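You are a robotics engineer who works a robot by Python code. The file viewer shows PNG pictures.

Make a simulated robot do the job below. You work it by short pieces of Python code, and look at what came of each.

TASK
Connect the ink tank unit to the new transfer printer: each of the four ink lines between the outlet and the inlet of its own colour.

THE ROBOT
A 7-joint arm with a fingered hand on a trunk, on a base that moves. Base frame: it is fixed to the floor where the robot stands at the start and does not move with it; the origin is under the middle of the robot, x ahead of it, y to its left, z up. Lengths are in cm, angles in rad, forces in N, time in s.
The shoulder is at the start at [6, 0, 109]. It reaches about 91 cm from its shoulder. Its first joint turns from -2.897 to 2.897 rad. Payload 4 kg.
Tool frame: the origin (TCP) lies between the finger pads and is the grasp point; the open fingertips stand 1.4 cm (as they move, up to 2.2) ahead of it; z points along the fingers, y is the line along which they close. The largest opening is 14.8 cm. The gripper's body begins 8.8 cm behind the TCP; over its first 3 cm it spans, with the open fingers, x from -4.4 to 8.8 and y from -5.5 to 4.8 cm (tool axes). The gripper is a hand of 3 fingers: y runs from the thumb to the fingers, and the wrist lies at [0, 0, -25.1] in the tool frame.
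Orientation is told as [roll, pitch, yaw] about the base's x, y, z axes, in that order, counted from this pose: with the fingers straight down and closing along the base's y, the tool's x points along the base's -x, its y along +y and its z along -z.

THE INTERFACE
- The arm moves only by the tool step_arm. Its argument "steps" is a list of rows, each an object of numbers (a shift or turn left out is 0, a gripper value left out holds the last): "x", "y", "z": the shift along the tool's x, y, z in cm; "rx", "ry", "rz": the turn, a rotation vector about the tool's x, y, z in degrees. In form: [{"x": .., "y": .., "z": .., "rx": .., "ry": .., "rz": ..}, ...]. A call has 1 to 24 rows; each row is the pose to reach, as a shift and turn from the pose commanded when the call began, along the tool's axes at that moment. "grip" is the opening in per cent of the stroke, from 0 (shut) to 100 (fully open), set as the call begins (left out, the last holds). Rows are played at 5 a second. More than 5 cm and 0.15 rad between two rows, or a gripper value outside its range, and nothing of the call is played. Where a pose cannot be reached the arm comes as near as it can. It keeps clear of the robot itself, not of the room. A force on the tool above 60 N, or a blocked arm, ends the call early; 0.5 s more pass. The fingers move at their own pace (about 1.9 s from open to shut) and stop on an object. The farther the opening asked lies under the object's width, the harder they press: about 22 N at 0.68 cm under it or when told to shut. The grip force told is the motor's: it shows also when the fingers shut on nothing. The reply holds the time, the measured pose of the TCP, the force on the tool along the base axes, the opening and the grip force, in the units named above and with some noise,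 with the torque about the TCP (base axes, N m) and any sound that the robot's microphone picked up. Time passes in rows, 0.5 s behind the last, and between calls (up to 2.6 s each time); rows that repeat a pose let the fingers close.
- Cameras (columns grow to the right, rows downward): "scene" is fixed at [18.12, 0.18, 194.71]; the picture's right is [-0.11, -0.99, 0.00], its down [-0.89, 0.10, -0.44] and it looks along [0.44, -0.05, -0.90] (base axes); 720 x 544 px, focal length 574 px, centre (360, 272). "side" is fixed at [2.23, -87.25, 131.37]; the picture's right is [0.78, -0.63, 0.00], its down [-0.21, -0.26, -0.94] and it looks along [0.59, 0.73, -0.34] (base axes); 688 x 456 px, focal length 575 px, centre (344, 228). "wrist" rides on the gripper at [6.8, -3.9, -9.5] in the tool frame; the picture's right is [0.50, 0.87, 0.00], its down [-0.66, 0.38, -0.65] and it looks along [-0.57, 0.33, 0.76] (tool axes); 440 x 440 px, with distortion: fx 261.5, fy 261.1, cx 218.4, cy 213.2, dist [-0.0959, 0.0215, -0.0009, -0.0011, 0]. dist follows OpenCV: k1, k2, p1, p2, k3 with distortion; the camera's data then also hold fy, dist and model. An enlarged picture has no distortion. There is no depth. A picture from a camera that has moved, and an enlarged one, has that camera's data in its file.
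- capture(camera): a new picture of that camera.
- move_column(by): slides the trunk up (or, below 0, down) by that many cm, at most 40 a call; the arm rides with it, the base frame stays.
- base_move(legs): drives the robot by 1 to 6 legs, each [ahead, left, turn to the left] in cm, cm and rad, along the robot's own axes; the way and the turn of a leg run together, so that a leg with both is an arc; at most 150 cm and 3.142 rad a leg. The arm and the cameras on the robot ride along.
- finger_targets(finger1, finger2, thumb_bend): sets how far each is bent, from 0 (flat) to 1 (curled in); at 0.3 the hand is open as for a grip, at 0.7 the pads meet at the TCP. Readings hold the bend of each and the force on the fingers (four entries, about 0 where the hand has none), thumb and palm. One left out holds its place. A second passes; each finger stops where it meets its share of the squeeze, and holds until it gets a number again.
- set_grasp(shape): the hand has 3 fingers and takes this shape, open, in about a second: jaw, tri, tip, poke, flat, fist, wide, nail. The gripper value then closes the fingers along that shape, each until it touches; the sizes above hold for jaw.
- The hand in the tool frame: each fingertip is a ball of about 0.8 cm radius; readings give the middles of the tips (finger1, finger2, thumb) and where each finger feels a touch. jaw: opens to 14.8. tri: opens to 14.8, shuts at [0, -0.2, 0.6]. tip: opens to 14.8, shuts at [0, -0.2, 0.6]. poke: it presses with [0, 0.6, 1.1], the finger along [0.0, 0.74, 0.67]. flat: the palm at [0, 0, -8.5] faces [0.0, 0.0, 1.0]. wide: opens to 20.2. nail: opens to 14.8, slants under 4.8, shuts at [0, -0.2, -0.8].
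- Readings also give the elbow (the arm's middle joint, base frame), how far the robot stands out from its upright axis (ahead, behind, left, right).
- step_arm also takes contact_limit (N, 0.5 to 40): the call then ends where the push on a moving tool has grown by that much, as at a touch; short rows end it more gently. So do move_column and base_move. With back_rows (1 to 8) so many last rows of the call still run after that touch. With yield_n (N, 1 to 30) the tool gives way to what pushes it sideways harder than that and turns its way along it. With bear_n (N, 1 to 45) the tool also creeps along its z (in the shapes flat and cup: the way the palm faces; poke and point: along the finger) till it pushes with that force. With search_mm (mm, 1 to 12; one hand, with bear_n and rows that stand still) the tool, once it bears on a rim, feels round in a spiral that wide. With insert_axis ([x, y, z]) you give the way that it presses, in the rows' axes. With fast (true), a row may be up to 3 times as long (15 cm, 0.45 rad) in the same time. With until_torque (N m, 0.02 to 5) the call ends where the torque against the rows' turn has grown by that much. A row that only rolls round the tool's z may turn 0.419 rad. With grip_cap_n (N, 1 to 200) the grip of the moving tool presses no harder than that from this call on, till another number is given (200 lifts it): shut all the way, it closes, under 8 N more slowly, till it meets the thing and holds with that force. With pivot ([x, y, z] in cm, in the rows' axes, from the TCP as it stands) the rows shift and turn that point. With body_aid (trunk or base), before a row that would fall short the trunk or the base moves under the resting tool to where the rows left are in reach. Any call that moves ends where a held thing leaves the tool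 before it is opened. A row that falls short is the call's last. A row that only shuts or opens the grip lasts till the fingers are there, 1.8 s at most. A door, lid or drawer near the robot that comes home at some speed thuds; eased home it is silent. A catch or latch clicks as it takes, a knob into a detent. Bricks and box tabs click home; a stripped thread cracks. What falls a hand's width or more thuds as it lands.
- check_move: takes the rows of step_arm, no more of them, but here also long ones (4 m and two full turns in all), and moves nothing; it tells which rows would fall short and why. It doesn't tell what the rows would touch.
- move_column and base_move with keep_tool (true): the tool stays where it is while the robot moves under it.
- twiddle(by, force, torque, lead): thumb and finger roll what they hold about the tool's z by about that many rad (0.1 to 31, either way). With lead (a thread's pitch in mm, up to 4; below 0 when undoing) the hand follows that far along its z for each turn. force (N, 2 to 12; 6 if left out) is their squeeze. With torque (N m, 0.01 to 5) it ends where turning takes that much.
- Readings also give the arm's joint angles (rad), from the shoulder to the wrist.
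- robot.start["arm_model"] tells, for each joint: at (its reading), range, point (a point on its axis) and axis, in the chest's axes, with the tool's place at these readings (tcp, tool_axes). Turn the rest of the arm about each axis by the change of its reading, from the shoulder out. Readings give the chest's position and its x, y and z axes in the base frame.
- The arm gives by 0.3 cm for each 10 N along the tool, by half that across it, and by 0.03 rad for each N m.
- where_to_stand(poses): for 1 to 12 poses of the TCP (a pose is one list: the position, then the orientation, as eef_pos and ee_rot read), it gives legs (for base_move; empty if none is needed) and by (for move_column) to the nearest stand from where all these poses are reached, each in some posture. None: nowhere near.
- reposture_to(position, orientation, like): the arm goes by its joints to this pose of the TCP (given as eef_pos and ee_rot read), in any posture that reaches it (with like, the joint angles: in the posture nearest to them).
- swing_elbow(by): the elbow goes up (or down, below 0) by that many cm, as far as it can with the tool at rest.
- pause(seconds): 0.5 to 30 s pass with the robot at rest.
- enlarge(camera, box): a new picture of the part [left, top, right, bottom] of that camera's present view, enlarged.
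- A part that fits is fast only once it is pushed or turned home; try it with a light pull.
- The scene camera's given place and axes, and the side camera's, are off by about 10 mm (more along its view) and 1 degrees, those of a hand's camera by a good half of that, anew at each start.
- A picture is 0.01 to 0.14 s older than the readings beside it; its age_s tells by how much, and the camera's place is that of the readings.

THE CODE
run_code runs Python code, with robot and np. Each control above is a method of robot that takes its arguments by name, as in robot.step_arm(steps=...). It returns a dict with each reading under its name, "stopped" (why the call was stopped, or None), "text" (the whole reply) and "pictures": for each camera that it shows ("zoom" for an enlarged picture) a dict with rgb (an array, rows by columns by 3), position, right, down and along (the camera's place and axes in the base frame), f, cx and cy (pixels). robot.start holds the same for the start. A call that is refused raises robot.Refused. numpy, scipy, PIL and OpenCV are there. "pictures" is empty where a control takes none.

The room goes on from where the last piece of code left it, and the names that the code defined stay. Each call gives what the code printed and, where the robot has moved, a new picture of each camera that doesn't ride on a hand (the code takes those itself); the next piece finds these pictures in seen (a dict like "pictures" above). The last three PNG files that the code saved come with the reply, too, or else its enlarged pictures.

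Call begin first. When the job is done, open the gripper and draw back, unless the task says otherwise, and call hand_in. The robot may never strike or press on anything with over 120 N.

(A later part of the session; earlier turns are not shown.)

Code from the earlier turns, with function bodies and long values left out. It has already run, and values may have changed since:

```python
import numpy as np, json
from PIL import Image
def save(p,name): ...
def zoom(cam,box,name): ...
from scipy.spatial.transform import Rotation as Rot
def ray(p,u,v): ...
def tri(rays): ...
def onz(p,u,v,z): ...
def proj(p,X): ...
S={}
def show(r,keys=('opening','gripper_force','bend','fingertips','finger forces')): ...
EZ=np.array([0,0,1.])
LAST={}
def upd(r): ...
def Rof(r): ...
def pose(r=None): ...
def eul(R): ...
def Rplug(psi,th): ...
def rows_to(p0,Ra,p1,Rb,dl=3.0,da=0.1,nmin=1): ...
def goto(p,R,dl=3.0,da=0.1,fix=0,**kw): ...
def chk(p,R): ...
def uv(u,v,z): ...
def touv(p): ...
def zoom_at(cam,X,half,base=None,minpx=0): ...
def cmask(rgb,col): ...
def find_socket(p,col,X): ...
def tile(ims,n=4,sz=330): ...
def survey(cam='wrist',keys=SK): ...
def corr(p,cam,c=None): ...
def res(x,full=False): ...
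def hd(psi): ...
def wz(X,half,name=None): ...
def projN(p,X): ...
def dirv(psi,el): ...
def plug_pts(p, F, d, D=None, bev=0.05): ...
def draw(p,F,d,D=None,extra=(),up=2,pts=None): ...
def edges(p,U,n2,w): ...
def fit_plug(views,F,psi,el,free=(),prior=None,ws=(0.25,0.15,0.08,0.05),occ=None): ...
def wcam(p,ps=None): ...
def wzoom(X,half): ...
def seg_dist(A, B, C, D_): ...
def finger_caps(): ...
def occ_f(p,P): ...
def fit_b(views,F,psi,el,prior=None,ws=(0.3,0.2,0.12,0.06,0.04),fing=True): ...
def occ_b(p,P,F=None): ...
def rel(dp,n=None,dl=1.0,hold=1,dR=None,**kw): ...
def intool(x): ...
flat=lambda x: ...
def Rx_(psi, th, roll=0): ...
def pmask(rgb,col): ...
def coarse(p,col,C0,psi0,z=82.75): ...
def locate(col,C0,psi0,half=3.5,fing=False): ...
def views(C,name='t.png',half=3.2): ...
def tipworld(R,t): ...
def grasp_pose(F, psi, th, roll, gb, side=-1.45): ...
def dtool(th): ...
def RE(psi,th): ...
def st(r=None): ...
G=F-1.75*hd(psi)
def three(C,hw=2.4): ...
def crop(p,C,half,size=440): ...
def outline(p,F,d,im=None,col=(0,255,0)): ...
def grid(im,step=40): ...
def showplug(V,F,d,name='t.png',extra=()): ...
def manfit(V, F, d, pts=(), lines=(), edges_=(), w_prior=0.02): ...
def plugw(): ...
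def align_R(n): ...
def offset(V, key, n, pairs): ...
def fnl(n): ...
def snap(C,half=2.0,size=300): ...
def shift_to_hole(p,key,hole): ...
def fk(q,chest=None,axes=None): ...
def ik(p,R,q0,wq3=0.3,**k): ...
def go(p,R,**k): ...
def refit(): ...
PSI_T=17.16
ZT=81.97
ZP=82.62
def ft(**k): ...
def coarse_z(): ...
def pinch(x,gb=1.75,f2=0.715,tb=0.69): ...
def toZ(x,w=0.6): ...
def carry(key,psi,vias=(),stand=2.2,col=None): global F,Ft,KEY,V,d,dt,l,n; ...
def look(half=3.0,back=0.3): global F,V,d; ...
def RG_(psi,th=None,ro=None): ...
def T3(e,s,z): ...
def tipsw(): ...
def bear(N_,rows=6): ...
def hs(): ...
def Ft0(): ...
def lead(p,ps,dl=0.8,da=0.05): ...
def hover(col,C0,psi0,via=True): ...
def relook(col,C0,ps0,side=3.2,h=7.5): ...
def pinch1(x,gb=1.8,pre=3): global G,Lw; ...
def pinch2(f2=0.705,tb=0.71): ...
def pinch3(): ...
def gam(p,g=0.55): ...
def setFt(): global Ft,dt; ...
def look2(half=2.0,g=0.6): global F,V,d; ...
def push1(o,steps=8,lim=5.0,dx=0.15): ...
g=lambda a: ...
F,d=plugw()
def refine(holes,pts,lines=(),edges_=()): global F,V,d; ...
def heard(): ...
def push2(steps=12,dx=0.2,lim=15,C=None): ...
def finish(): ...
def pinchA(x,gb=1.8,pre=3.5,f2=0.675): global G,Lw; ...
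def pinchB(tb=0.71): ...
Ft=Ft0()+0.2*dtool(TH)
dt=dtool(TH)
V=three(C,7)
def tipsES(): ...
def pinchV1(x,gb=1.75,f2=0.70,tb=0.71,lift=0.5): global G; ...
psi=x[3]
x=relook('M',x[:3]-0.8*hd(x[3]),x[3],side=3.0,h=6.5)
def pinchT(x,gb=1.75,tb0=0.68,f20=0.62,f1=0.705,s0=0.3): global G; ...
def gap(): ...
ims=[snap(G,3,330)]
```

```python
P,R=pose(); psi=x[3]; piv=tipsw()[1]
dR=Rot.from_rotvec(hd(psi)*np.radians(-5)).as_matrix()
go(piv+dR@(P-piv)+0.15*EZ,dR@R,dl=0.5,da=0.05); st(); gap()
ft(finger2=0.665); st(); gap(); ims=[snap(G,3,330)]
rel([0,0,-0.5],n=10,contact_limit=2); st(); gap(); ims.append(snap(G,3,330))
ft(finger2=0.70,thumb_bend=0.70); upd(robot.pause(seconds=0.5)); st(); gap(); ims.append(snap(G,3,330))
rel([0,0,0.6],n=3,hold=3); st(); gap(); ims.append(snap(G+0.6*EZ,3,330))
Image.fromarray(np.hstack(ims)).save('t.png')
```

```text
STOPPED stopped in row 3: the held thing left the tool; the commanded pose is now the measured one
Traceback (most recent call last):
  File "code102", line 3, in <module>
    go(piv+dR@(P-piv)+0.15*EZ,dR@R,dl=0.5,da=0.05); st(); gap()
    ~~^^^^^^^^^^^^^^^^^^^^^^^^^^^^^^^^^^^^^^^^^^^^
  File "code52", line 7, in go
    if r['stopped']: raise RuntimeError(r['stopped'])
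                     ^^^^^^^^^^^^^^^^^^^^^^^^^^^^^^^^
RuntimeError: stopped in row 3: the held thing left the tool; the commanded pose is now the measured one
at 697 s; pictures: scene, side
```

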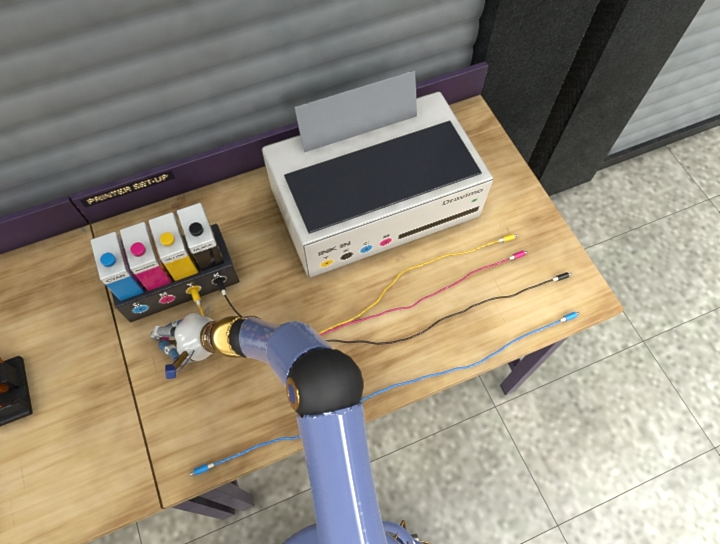

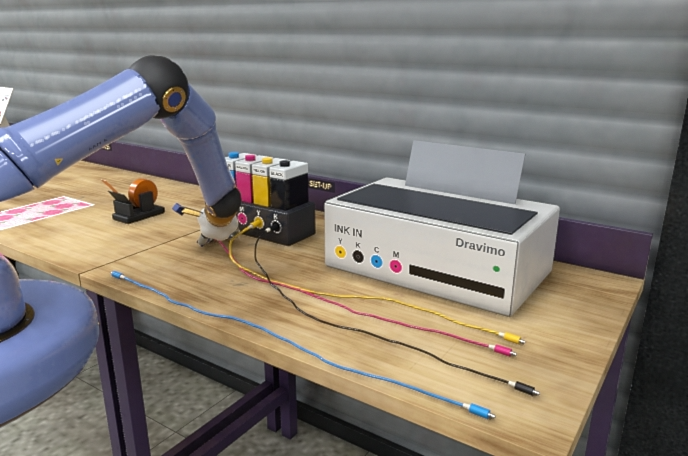

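```python
st(); gap()
P,R=pose(); Rt=RG_(psi,55,-10); print(np.degrees(Rot.from_matrix(Rt@R.T).as_rotvec()))
piv=tipsw()[1]; dR=Rt@R.T
goto(piv+dR@(P-piv),Rt,dl=0.5,da=0.05); st(); gap()
ft(finger2=0.665); st(); gap(); ims=[snap(G,3,330)]
rel([0,0,-0.5],n=10,contact_limit=2); st(); gap(); ims.append(snap(G,3,330))
Image.fromarray(np.hstack(ims)).save('t.png')
```

```text
pos [60.48 35.26 84.05] F [0.0, 0.6, 0.8] b [0.7, 0.64, 0.66] ff [0.0, 0.0, 0.0] tips [[-0.97, 1.56, 0.63], [-0.6, -1.03, 0.51]] touch [None, None, None] STOP stopped in row 3: the held thing left the tool; the commanded pose is  
   gap 2.62 [2.4, 1.12, 1.18]
[-1.18 -2.95  0.26]
pos [60.45 35.24 84.03] F [-0.7, 0.3, 0.3] b [0.7, 0.64, 0.69] ff [0.0, 1.1, 0.8] tips [[-0.87, 1.53, 0.59], [-0.47, -0.84, 0.57]] touch [None, [-1.02, 0.84, 0.63], [-0.84, -0.32, 0.71]]  
   gap 2.40 touchgap 1.18 [2.37, 1.28, 1.22]
pos [60.46 35.26 84.01] F [0.11, -0.42, 1.53] b [0.7, 0.63, 0.69] ff [0.1, 2.0, 1.3] tips [[-1.19, 1.62, 0.46], [-0.4, -0.66, 0.55]] touch [None, [-1.4, 1.11, 1.18], [-0.39, -0.22, 0.58]]  
   gap 2.41 touchgap 1.78 [2.27, 1.09, 1.29]
pos [60.47 35.24 84.1 ] F [-0.7, 0.3, 1.8] b [0.7, 0.64, 0.7] ff [0.1, 1.7, 2.4] tips [[-0.94, 1.65, 0.61], [-0.33, -0.61, 0.67]] touch [None, [-1.04, 1.06, 0.84], [-0.26, -0.11, 0.8]] STOP stopped in row 2: the held thing left the tool; the commanded pose is  
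   gap 2.34 touchgap 1.40 [2.36, 1.3, 1.38]
at 701 s; pictures: scene, side, t.png
```

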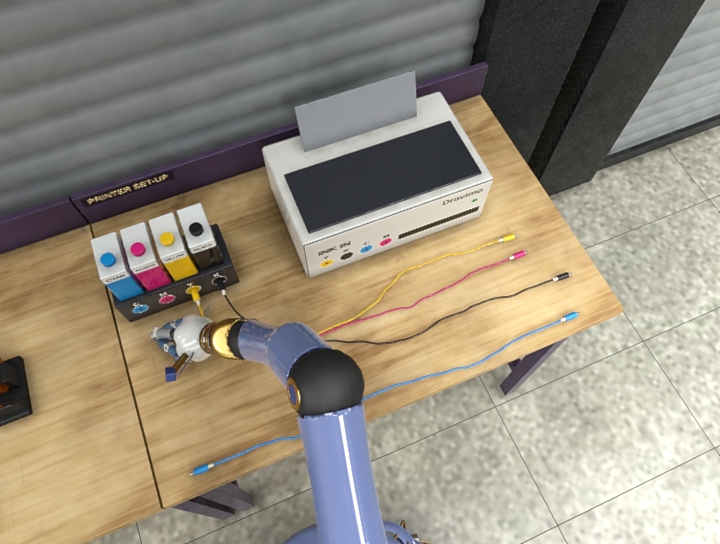

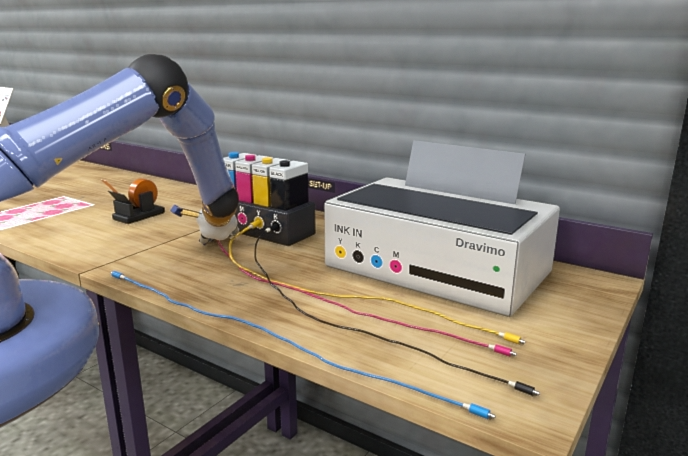

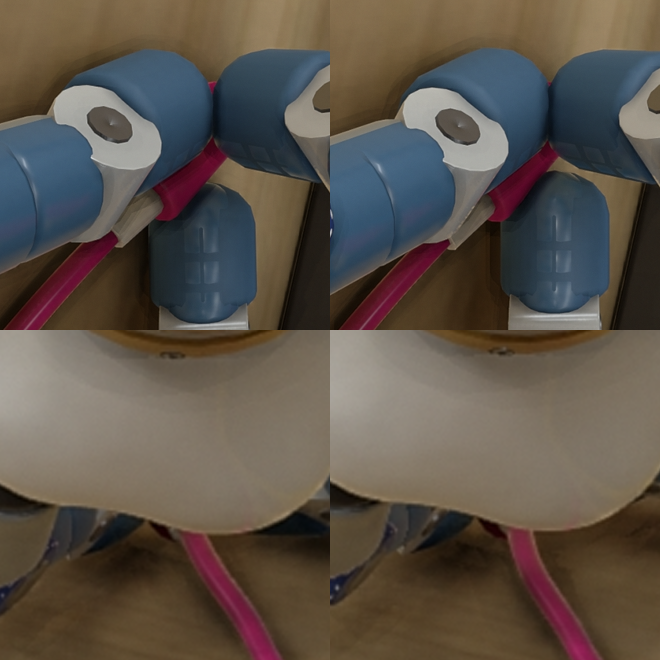

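```python
rel([0,0,0.2],n=2); ft(finger1=0.69,finger2=0.60,thumb_bend=0.60); rel([0,0,1.5],n=4)
P,R=pose(); go(P+7*EZ-4*hd(16),R,dl=1.5,contact_limit=5)
ims=[]
for a in [(0.63,0.63,0.75),(0.63,0.63,0.8),(0.63,0.63,0.9),(0.63,0.63,1.0),(0.67,0.67,1.0),(0.72,0.72,1.0),(0.8,0.63,0.63),(0.9,0.63,0.63)]:
    if a[2]<0.7 and LAST['bend'][2]>0.7: ft(finger1=0.6,finger2=0.6); ft(thumb_bend=0.6)
    ft(finger1=a[0],finger2=a[1],thumb_bend=a[2]); upd(robot.pause(seconds=0.5)); print(a,LAST['bend'],LAST['fingertips'],LAST['finger forces'])
    P,R=pose(); C=P+R@np.array([0,0,-3.])
    ims.append(np.vstack([robot.capture(camera='wrist')['pictures']['wrist']['rgb'],crop(corr(zoom_at('side',C,8),'side'),C,7.5,440)['rgb']]))
ft(finger1=0.6,finger2=0.6,thumb_bend=0.6)
Image.fromarray(tile(ims[:4],4,360)).save('t.png'); Image.fromarray(tile(ims[4:],4,360)).save('t2.png')
```

```text
(0.63, 0.63, 0.75) [0.63, 0.63, 0.75] [[1.85, 1.14, 0.64], [-1.78, 1.07, 0.57], [0.05, 0.11, 0.0]] [0.0, 0.0, 0.0, 0.0, 0.0, 0.0]
(0.63, 0.63, 0.8) [0.63, 0.63, 0.83] [[1.85, 1.14, 0.64], [-1.78, 1.07, 0.57], [0.0, 1.21, -1.2]] [0.0, 0.1, 0.0, 0.0, 0.1, 0.0]
(0.63, 0.63, 0.9) [0.63, 0.63, 0.91] [[1.85, 1.14, 0.64], [-1.78, 1.07, 0.57], [0.02, 2.11, -2.14]] [0.1, 0.0, 0.1, 0.1, 0.0, 0.1]
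(0.63, 0.63, 1.0) [0.63, 0.63, 1.0] [[1.85, 1.14, 0.64], [-1.78, 1.07, 0.57], [0.04, 2.81, -3.67]] [0.0, 0.0, 0.1, 0.0, 0.0, 0.0]
(0.67, 0.67, 1.0) [0.67, 0.67, 1.0] [[1.15, 0.74, 0.6], [-1.18, 0.75, 0.57], [-0.04, 2.72, -3.88]] [0.0, 0.0, 0.0, 0.0, 0.0, 0.0]
(0.72, 0.72, 1.0) [0.71, 0.71, 1.0] [[0.6, 0.18, 0.35], [-0.74, 0.15, 0.53], [0.03, 2.75, -4.03]] [0.1, 0.1, 0.0, 0.1, 0.0, 0.1]
(0.8, 0.63, 0.63) [0.8, 0.63, 0.63] [[-0.78, -0.4, -0.89], [-1.8, 1.0, 0.6], [-0.03, -2.14, 0.59]] [0.1, 0.0, 0.0, 0.1, 0.0, 0.1]
(0.9, 0.63, 0.63) [0.9, 0.63, 0.64] [[-1.55, -0.95, -2.66], [-1.8, 1.0, 0.6], [-0.04, -1.45, -0.02]] [0.0, 0.0, 0.0, 0.1, 0.1, 0.1]
at 726 s; pictures: scene, side, t.png, t2.png
```

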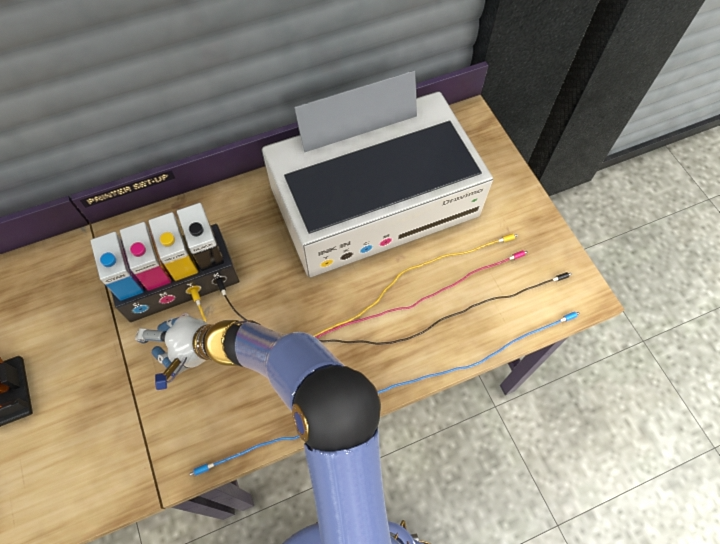

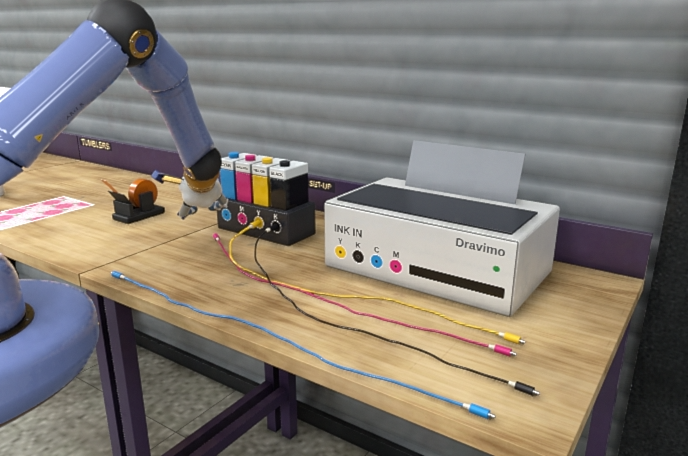

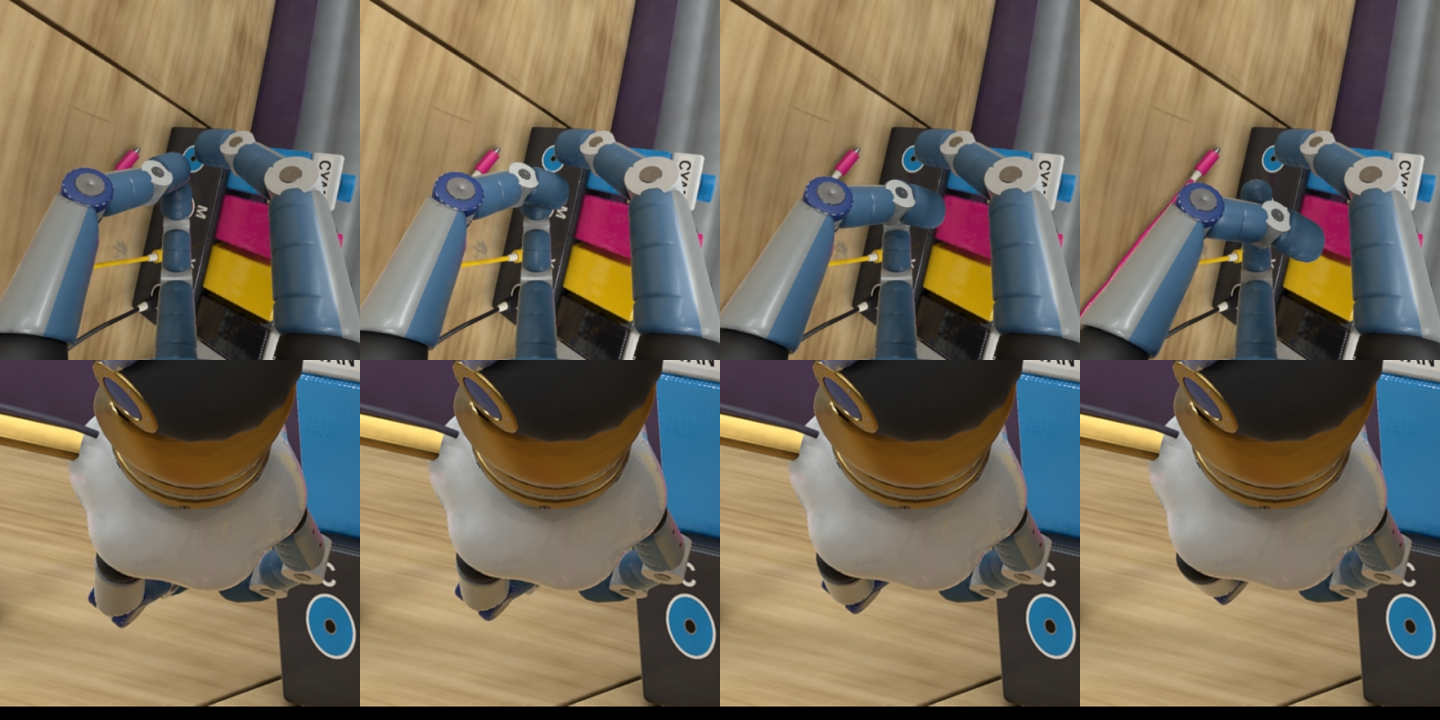

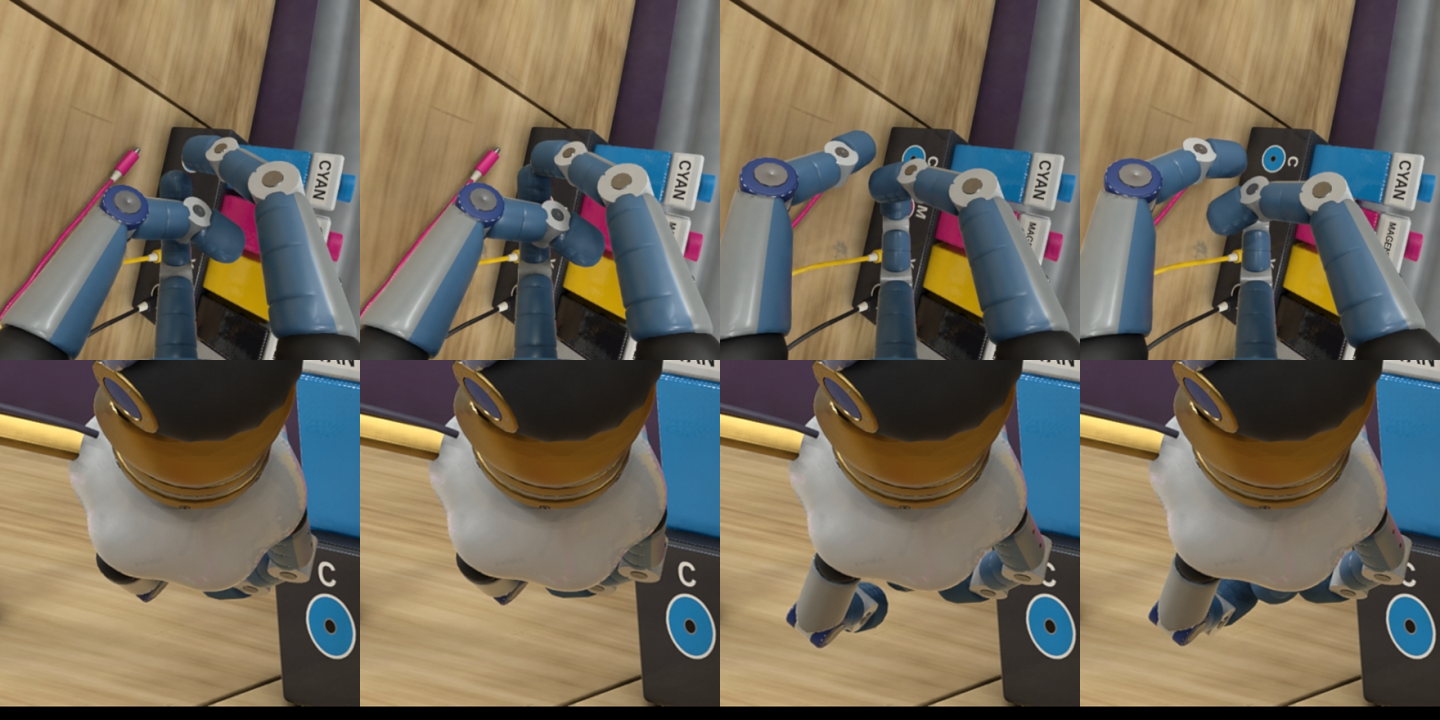

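```python
def RY(psi,th):
    t=np.radians(th); d=np.array([0,np.cos(t),np.sin(t)]); u=np.array([0,np.sin(t),-np.cos(t)])
    T=np.column_stack([d,np.cross(u,d),u]); W=np.column_stack([hd(psi),np.cross(EZ,hd(psi)),EZ]); return W@T.T
print(LAST['joint angles'])
for th in (20,30,40):
    print(th,chk(x[:3]+5*EZ,RY(x[3],th)).split('\n')[0],'|',chk(S['tM']-4*hd(17),RY(17,th)).split('\n')[0])
```

```text
[0.024, 0.78, 0.457, 1.84, -1.503, -0.45, 1.491]
20 every row is in reach | every row is in reach
30 every row is in reach | every row is in reach
40 every row is in reach | every row is in reach
at 726 s; pictures: scene, side
```

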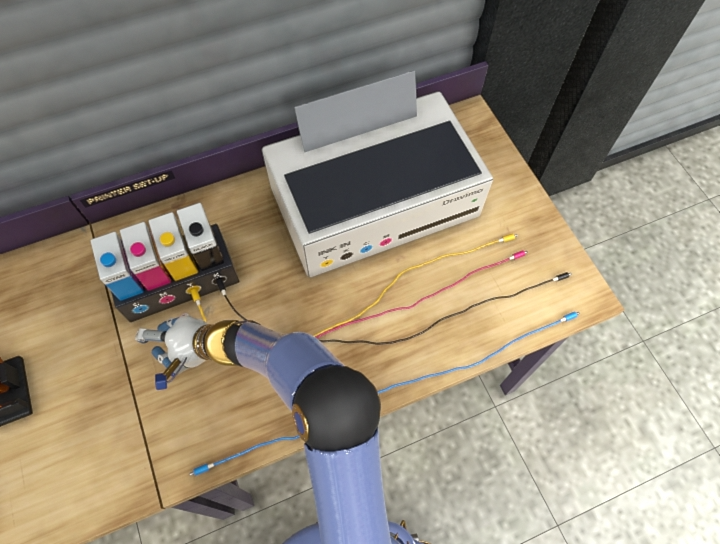

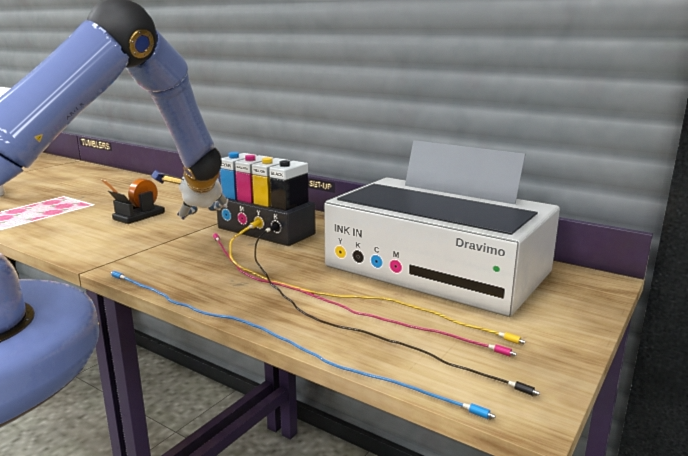

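```python
def simpath(way,q=None,n=12):
    q=np.array(LAST['joint angles']) if q is None else q; P,R=fk(q)[:2]
    for p1,R1 in way:
        rv=Rot.from_matrix(R1@R.T).as_rotvec()
        for t in np.linspace(0,1,n+1)[1:]:
            q,e=ik(P+t*(p1-P),Rot.from_rotvec(t*rv).as_matrix()@R,q)
        print(np.round(q,2),round(e,2)); P,R=p1,R1
    return q
for th in (25,35,45):
    print(th); simpath([(x[:3]+5*EZ,RY(x[3],th)),(x[:3],RY(x[3],th)),(x[:3],RY(50,th)),(x[:3],RY(30,th)),(x[:3]+EZ,RY(17,th)),(S['tM']-3*hd(17),RY(17,th))])
```

```text
25
[-0.47  0.97 -0.    1.18 -2.66 -0.75  1.98] 0.0
[-0.47  1.06  0.    1.17 -2.61 -0.68  1.92] 0.0
[-0.53  0.99 -0.    1.33 -2.8  -0.44  2.52] 0.0
[-0.72  0.98 -0.2   1.36 -2.83 -0.39  3.  ] 0.0
[-1.02  1.08 -0.66  1.33 -2.35 -0.54  3.  ] 0.01
[-0.88  1.02 -0.57  1.29 -2.49 -0.57  3.  ] 0.01
35
[-0.41  0.94 -0.    1.32 -2.3  -0.65  1.61] 0.0
[-0.41  1.03  0.    1.31 -2.22 -0.6   1.51] 0.0
[-0.51  0.94 -0.    1.51 -2.05 -0.23  1.76] 0.0
[-0.67  0.93 -0.1   1.54 -2.86 -0.06  2.98] 0.0
[-0.99  0.99 -0.49  1.51 -2.44 -0.18  3.  ] 0.01
[-0.84  0.93 -0.42  1.49 -2.57 -0.22  3.  ] 0.0
45
[-0.37  0.94 -0.    1.43 -1.9  -0.65  1.2 ] 0.0
[-0.37  1.04  0.    1.4  -1.81 -0.63  1.08] 0.0
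[-0.48  0.94 -0.    1.64 -0.98 -0.33  0.68] 0.0
[-0.61  0.93 -0.    1.68  0.23 -0.25 -0.17] 0.0
[-0.69  0.92 -0.    1.64  1.03 -0.32 -0.72] 0.0
[-0.59  0.87 -0.    1.63  1.03 -0.24 -0.81] 0.0
at 726 s; pictures: none, as the robot has not moved
```

```python
Pm=uv(62,16,ZT+11); az=np.degrees(np.arctan2(Pm[1],Pm[0]-6)); print(az)
q=simpath([(Pm,RY(az,60)),(Pm,RY(az,40)),(Pm,RY(az,25)),(Pm,RY(x[3],25)),(x[:3],RY(x[3],25)),(x[:3]+EZ,RY(17,25)),(S['tM']-3*hd(17),RY(17,25)),(S['tC']-3*hd(17),RY(17,25)),(uv(40.3,17,ZP),RY(106,25))])
```

```text
33.2123440471172
[-0.58  0.61 -0.    2.17 -0.   -0.69  0.  ] 0.0
[-0.58  0.54  0.    1.96 -0.02 -0.06  0.02] 0.0
[-0.58  0.6  -0.    1.72  0.    0.39 -0.  ] 0.0
[-0.44  0.68  0.    1.57  0.54  0.68 -1.26] 0.0
[-0.47  1.06 -0.    1.17  0.53  0.68 -1.23] 0.0
[-0.64  0.97 -0.    1.33 -0.33  0.45  0.61] 0.0
[-0.55  0.94  0.    1.29 -0.22  0.5   0.43] 0.0
[-0.64  0.99 -0.    1.19 -0.27  0.57  0.54] 0.0
[-0.5   0.59  0.    2.23  1.13  0.47 -2.41] 0.0
at 726 s; pictures: none, as the robot has not moved
```

```python
ft(finger1=0.62,finger2=0.62,thumb_bend=1.0)
for Rr in [RE(az,58),RY(az,55),RY(az,40),RY(az,25),RY(x[3],25)]:
    go(Pm,Rr,dl=1.5,da=0.08); print(LAST['joint angles'],LAST['elbow'])
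TY=25
PY=np.array([0,0.85,0.6])
def relookY(col,C0,ps0,h=5.0,side=1.0,back=0.0):
    R=RY(ps0,TY); p=C0+h*EZ+side*np.cross(EZ,hd(ps0))-back*hd(ps0)-R@PY
    P=pose()[0]
    if P[2]<p[2]: go(P+(p[2]-P[2])*EZ,pose()[1],dl=1,contact_limit=4)
    go(p,R,dl=1,contact_limit=4); upd(robot.pause(seconds=0.5))
    save(robot.capture(camera='wrist')['pictures']['wrist'],'w.png')
    x=toZ(locate(col,C0,ps0,half=2.6)); print('front at',touv(x[:3])); return x
x=relookY('M',x[:3]-0.9*hd(x[3]),x[3],back=1.0)
```

```text
[-0.431, 0.607, 0.164, 2.15, 0.059, -0.623, 0.911] [25.61, 9.79, 134.58]
[-0.73, 0.592, -0.169, 2.122, -0.082, -0.529, 0.155] [22.52, 14.16, 134.88]
[-0.599, 0.539, -0.024, 1.962, -0.208, -0.059, 0.216] [22.77, 11.52, 136.16]
[-0.456, 0.602, 0.171, 1.716, -0.258, 0.401, 0.209] [25.65, 10.09, 134.6]
[0.035, 0.796, 0.71, 1.562, -0.258, 0.637, -0.7] [31.79, 1.68, 130.67]
plug M [61.3  36.66 82.76 74.63  0.  ] iou 0.85 sd [0.02 0.02 0.03 0.22 0.  ]
front at [69.1  18.64 82.62]
at 742 s; pictures: scene, side, w.png, loc.png
```

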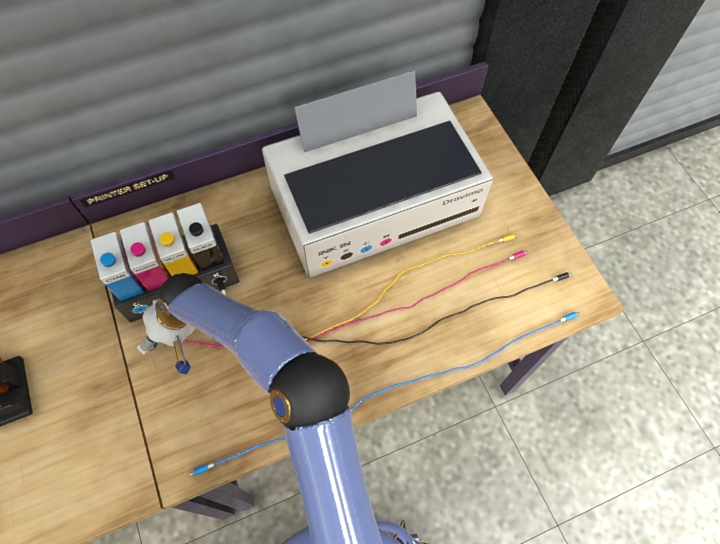

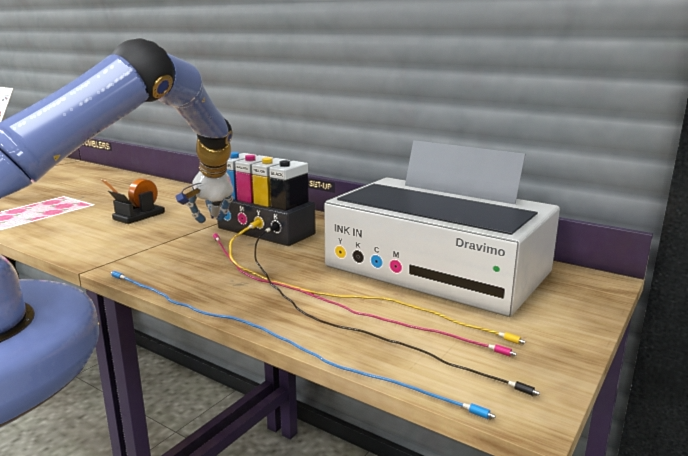

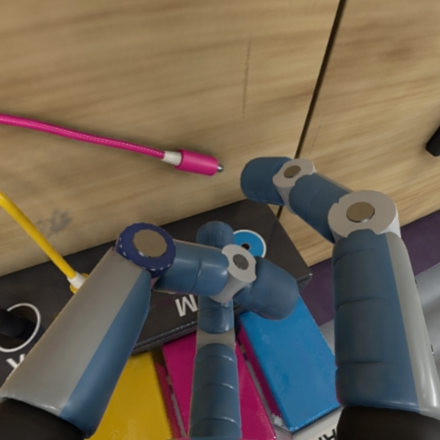

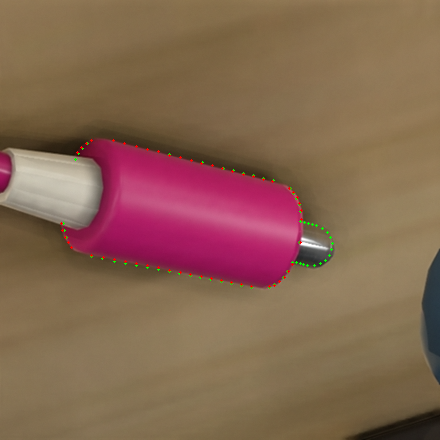

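```python
def sy():
    r=LAST; ff=r['finger forces']; t=r.get('touch') or [None]*3; tp=np.array(r['fingertips'])
    print('pos',np.array(r['eef_pos']),'F',r.get('mean force',r['ft_force']),'b',r['bend'],'ff',[ff[0],ff[1],ff[4]],'tips',tp[:2].tolist(),'touch',t[:2],'gap %.2f'%np.linalg.norm(tp[0]-tp[1]),'h',[round(float(t[2]-ZT),2) for t in tipsw()[:2]],('STOP '+r['stopped'][:60]) if r['stopped'] else '',heard() or '')
def downY(x,gb=1.6,b0=0.645):
    global G,psi
    F=x[:3].copy(); psi=x[3]; R=RY(psi,TY); G=F-gb*hd(psi); G[2]=ZP
    ft(finger1=b0,finger2=b0)
    P=pose()[0]; h=(P+R@PY-G)[2]
    go(G+max(2.2,min(h,4))*EZ-R@PY,R,dl=1.0,contact_limit=4)
    go(G+2.0*EZ-R@PY,R,dl=0.8,contact_limit=4); upd(robot.pause(seconds=0.5))
    e=G-(pose()[0]+pose()[1]@PY); e[2]=-0.8; rel(e,n=4,hold=2,contact_limit=3); sy()
    a=snap(G,3,330)
    rel([0,0,-1.3],n=20,contact_limit=1.5); sy()
    return [a,snap(G,3,330)]
ims=downY(x)
ft(finger1=0.72,finger2=0.72); upd(robot.pause(seconds=0.5)); sy(); ims.append(snap(G,3,330))
rel([0,0,0.6],n=3,hold=3); sy(); ims.append(snap(G+0.6*EZ,3,330))
Image.fromarray(np.hstack(ims)).save('t.png')
```

```text
pos [60.81 34.23 83.9 ] F [-0.35, -0.24, 0.11] b [0.64, 0.64, 1.0] ff [0.0, 0.0, 0.0] tips [[1.72, 0.94, 0.58], [-1.7, 0.95, 0.6]] touch [None, None] gap 3.42 h [1.8, 1.79]  
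pos [60.77 34.19 83.01] F [0.3, -0.4, 1.2] b [0.64, 0.64, 1.0] ff [0.1, 1.4, 0.0] tips [[1.72, 0.94, 0.58], [-1.66, 1.0, 0.61]] touch [None, [-1.87, 0.52, 1.61]] gap 3.38 h [0.91, 0.91] STOP stopped in row 15: the force on the tool changed by as much  
pos [60.78 34.06 83.45] F [-0.22, 0.32, 5.88] b [0.7, 0.65, 1.0] ff [4.0, 7.8, 0.1] tips [[0.72, 0.47, 0.61], [-1.52, 0.68, 0.83]] touch [[0.15, 0.5, 0.67], [-1.33, 0.3, 1.26]] gap 2.26 h [1.13, 1.02]  
pos [60.67 34.23 83.74] F [-0.11, -0.28, 0.06] b [0.69, 0.66, 1.0] ff [2.2, 2.0, 0.0] tips [[0.82, 0.5, 0.61], [-1.36, 0.43, 0.8]] touch [[0.23, 0.33, 0.81], [-0.75, 0.4, 1.01]] gap 2.19 h [1.43, 1.22]
at 754 s; pictures: scene, side, t.png
```

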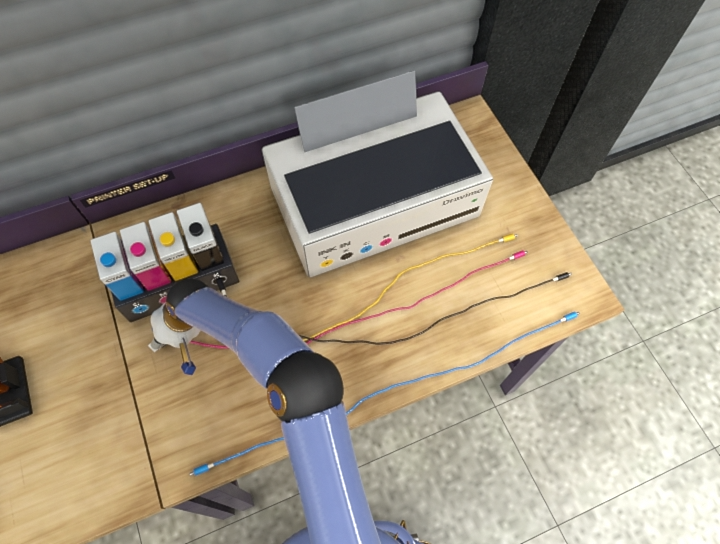

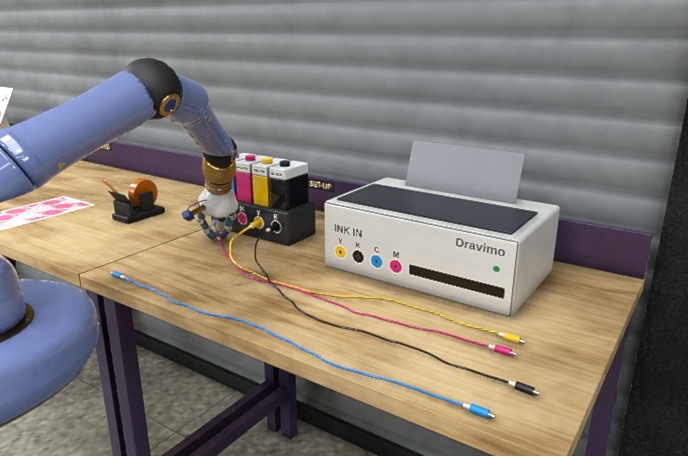

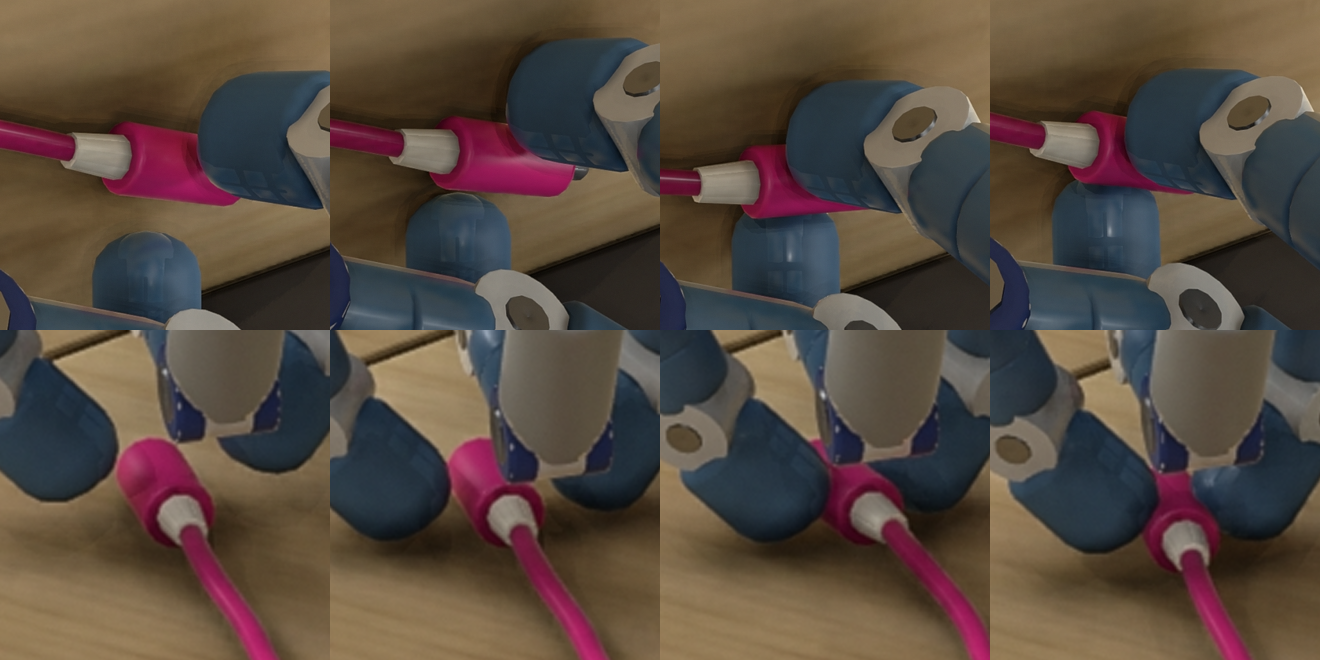

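```python
rel([0,0,-0.5],n=10,contact_limit=1.0); sy(); ims=[snap(G,2.4,330)]
ft(finger1=0.76,finger2=0.76); upd(robot.pause(seconds=0.5)); sy(); ims.append(snap(G,2.4,330))
rel([0,0,0.6],n=3,hold=3); sy(); ims.append(snap(G+0.6*EZ,2.4,330))
Image.fromarray(g(np.hstack(ims))).save('t.png'); print(LAST['text'])
```

```text
pos [60.8  34.15 83.48] F [-0.8, -0.1, 1.1] b [0.69, 0.66, 1.0] ff [2.5, 2.7, 0.0] tips [[0.82, 0.5, 0.61], [-1.36, 0.43, 0.8]] touch [[0.16, 0.47, 0.8], [-0.87, 0.41, 0.99]] gap 2.19 h [1.17, 0.96] STOP stopped in row 4: the force on the tool changed by as much a 
pos [60.79 34.15 83.49] F [-0.5, -0.09, 1.29] b [0.7, 0.68, 1.0] ff [7.0, 6.5, 0.1] tips [[0.75, 0.24, 0.49], [-1.2, 0.25, 0.65]] touch [[0.28, 0.21, 0.73], [-0.7, 0.2, 0.79]] gap 1.96 h [1.18, 1.04]  
pos [60.75 34.21 84.21] F [0.07, 0.09, -0.29] b [0.7, 0.68, 1.0] ff [6.7, 6.0, 0.0] tips [[0.75, 0.24, 0.49], [-1.2, 0.25, 0.65]] touch [[0.3, 0.25, 0.93], [-0.74, 0.2, 0.75]] gap 1.96 h [1.9, 1.76]  
time_s: 757.8
eef_pos: [60.75, 34.21, 84.21]
ee_rot: [0.434, 0.0, -0.268]
ft_force: [-0.6, -0.3, -0.9]
mean force: [0.07, 0.09, -0.29]
torque: [-0.03, -0.01, 0.0]
opening: 3.86
gripper_force: 6.5
shape: fingers
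bend: [0.7, 0.68, 1.0]
finger forces: [6.7, 6.0, 0.0, 0.0, 0.0, 0.0]
fingertips: [[0.75, 0.24, 0.49], [-1.2, 0.25, 0.65], [0.0, 2.71, -4.13]]
touch: [[0.3, 0.25, 0.93], [-0.74, 0.2, 0.75], -]
joint angles: [-0.084, 1.075, 0.62, 1.285, -0.312, 0.625, -0.735]
elbow: [36.72, 4.78, 122.38]
joints allow a turn about the tool's z of: [4.538, -2.618]
trunk travel left (down, up): [-52.5, 6.5]
robot x, y, heading: [-0.06, -0.12, 0.004]
stands out: [65.9, 28.5, 36.9, 26.1]
chest position: [0.02, 0.14, 109.01]
chest axes: [[1.0, 0.0, -0.0001], [0.0, 1.0, -0.0001], [0.0001, 0.0001, 1.0]]
at 758 s; pictures: scene, side, t.png
```

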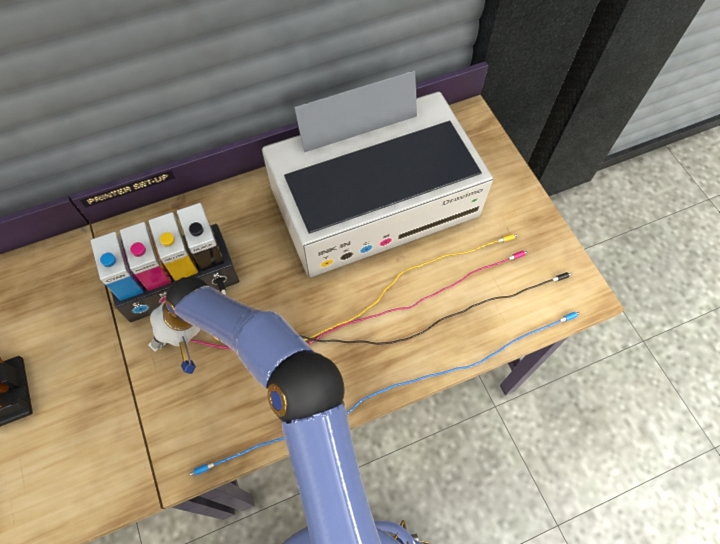

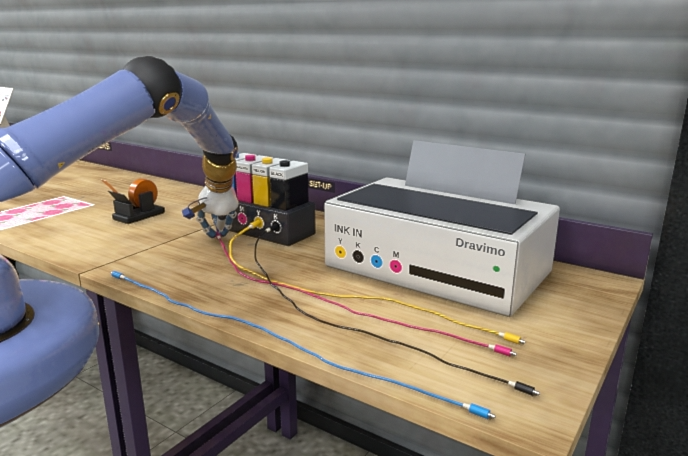

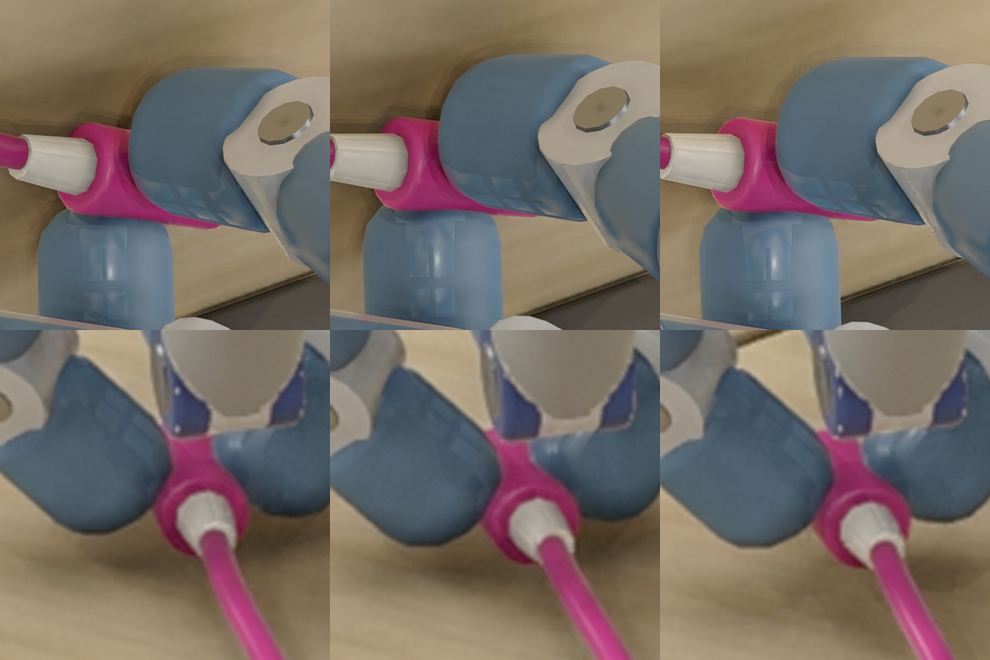

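```python
def dY(th=None):
    t=np.radians(TY if th is None else th); return np.array([0,np.cos(t),np.sin(t)]),np.array([0,np.sin(t),-np.cos(t)])
def FtY(gb=1.6):
    global Ft,dt
    t=np.array(LAST['fingertips']); m=(t[0]+t[1])/2; dd,uu=dY(); Ft=m+gb*dd-0.42*uu; dt=dd
FtY(); KEY='tM'; n=hd(PSI_T); l=np.cross(EZ,n)
def lookY(half=2.8,back=1.4,gm=0.65):
    global V,F,d
    F,d=plugw(); C=F-back*d
    V=[gam(crop(p,C,half),gm) for p in three(C,half+0.1)]
    showplug(V,F,d,extra=[S[KEY]])
lookY()
```

```text
at 758 s; pictures: t.png
```

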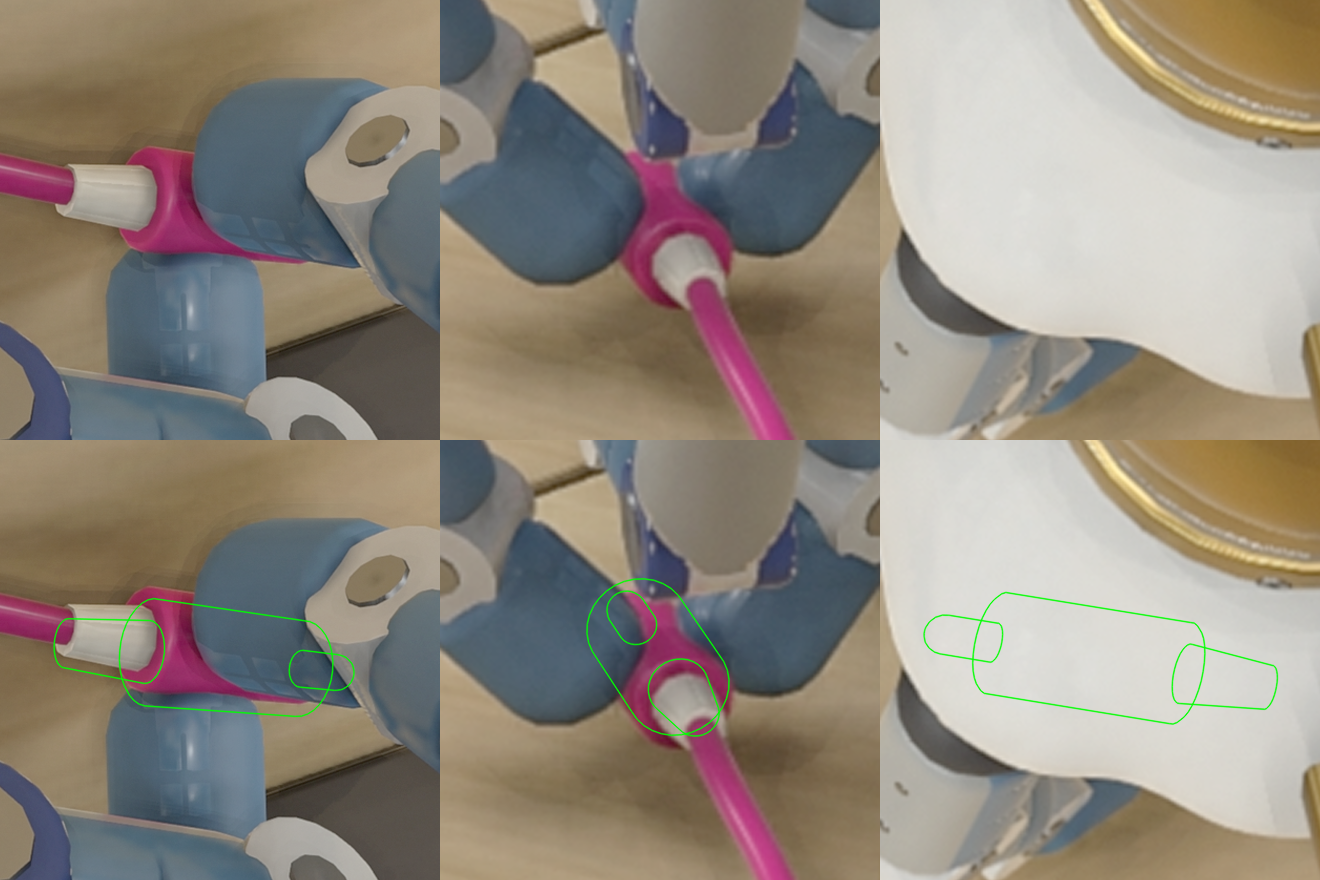

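```python
F,d=manfit(V,F,d,pts=[(0,-2.52,146,197),(1,-2.52,237,252),(0,-3.62,67,190),(1,-3.62,262,283)],edges_=[(0,160,148),(0,190,152),(0,160,252),(0,220,256),(0,295,262)]); setFt(); showplug(V,F,d,'loc.png'); print(Ft,dt,dY()[0])
def leadY(p,ps,dl=0.8,da=0.05,el=0):
    R=RY(ps,TY+el); go(p-R@Ft,R,dl=dl,da=da); sy()
    if min(LAST['finger forces'][:2])<2: raise RuntimeError('grip weak')
z=ZP+0.7
leadY(uv(65,23.5,z),80); leadY(uv(65,23,z),55); leadY(uv(67,19.5,z),35); leadY(uv(69.5,14.5,z),17)
lookY()
```

```text
fit [61.34 36.26 83.27 78.43  1.31] res [-0.96  1.5  -0.15  1.85 -1.35 -1.15  0.08  1.52  0.81  0.92 -0.99 -1.36  0.06 -0.18 -1.14 -0.65  0.46]
[-0.03  1.54  1.75] [0.07 0.91 0.4 ] [0.   0.91 0.42]
pos [55.59 38.22 84.3 ] F [0.5, -0.3, 0.2] b [0.7, 0.68, 1.0] ff [6.7, 5.9, 0.0] tips [[0.75, 0.24, 0.49], [-1.2, 0.25, 0.65]] touch [[0.32, 0.21, 0.89], [-0.66, 0.16, 0.8]] gap 1.96 h [1.99, 1.85]  
pos [55.17 38.15 84.33] F [0.0, -0.4, -0.5] b [0.7, 0.68, 1.0] ff [6.5, 6.0, 0.0] tips [[0.75, 0.24, 0.49], [-1.2, 0.25, 0.65]] touch [[0.22, 0.16, 0.82], [-0.64, 0.09, 0.8]] gap 1.96 h [2.02, 1.87]  
pos [57.34 35.84 84.07] F [0.4, 0.6, -1.0] b [0.7, 0.68, 1.0] ff [6.6, 6.0, 0.0] tips [[0.75, 0.24, 0.49], [-1.2, 0.25, 0.65]] touch [[0.37, 0.21, 0.88], [-0.66, 0.22, 0.86]] gap 1.96 h [1.75, 1.62]  
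pos [60.89 32.3  84.42] F [0.2, -0.2, -0.4] b [0.7, 0.68, 1.0] ff [6.7, 6.0, 0.1] tips [[0.75, 0.24, 0.49], [-1.2, 0.25, 0.65]] touch [[0.23, 0.21, 0.9], [-0.72, 0.25, 0.73]] gap 1.96 h [2.11, 1.97]
at 766 s; pictures: scene, side, loc.png, t.png
```

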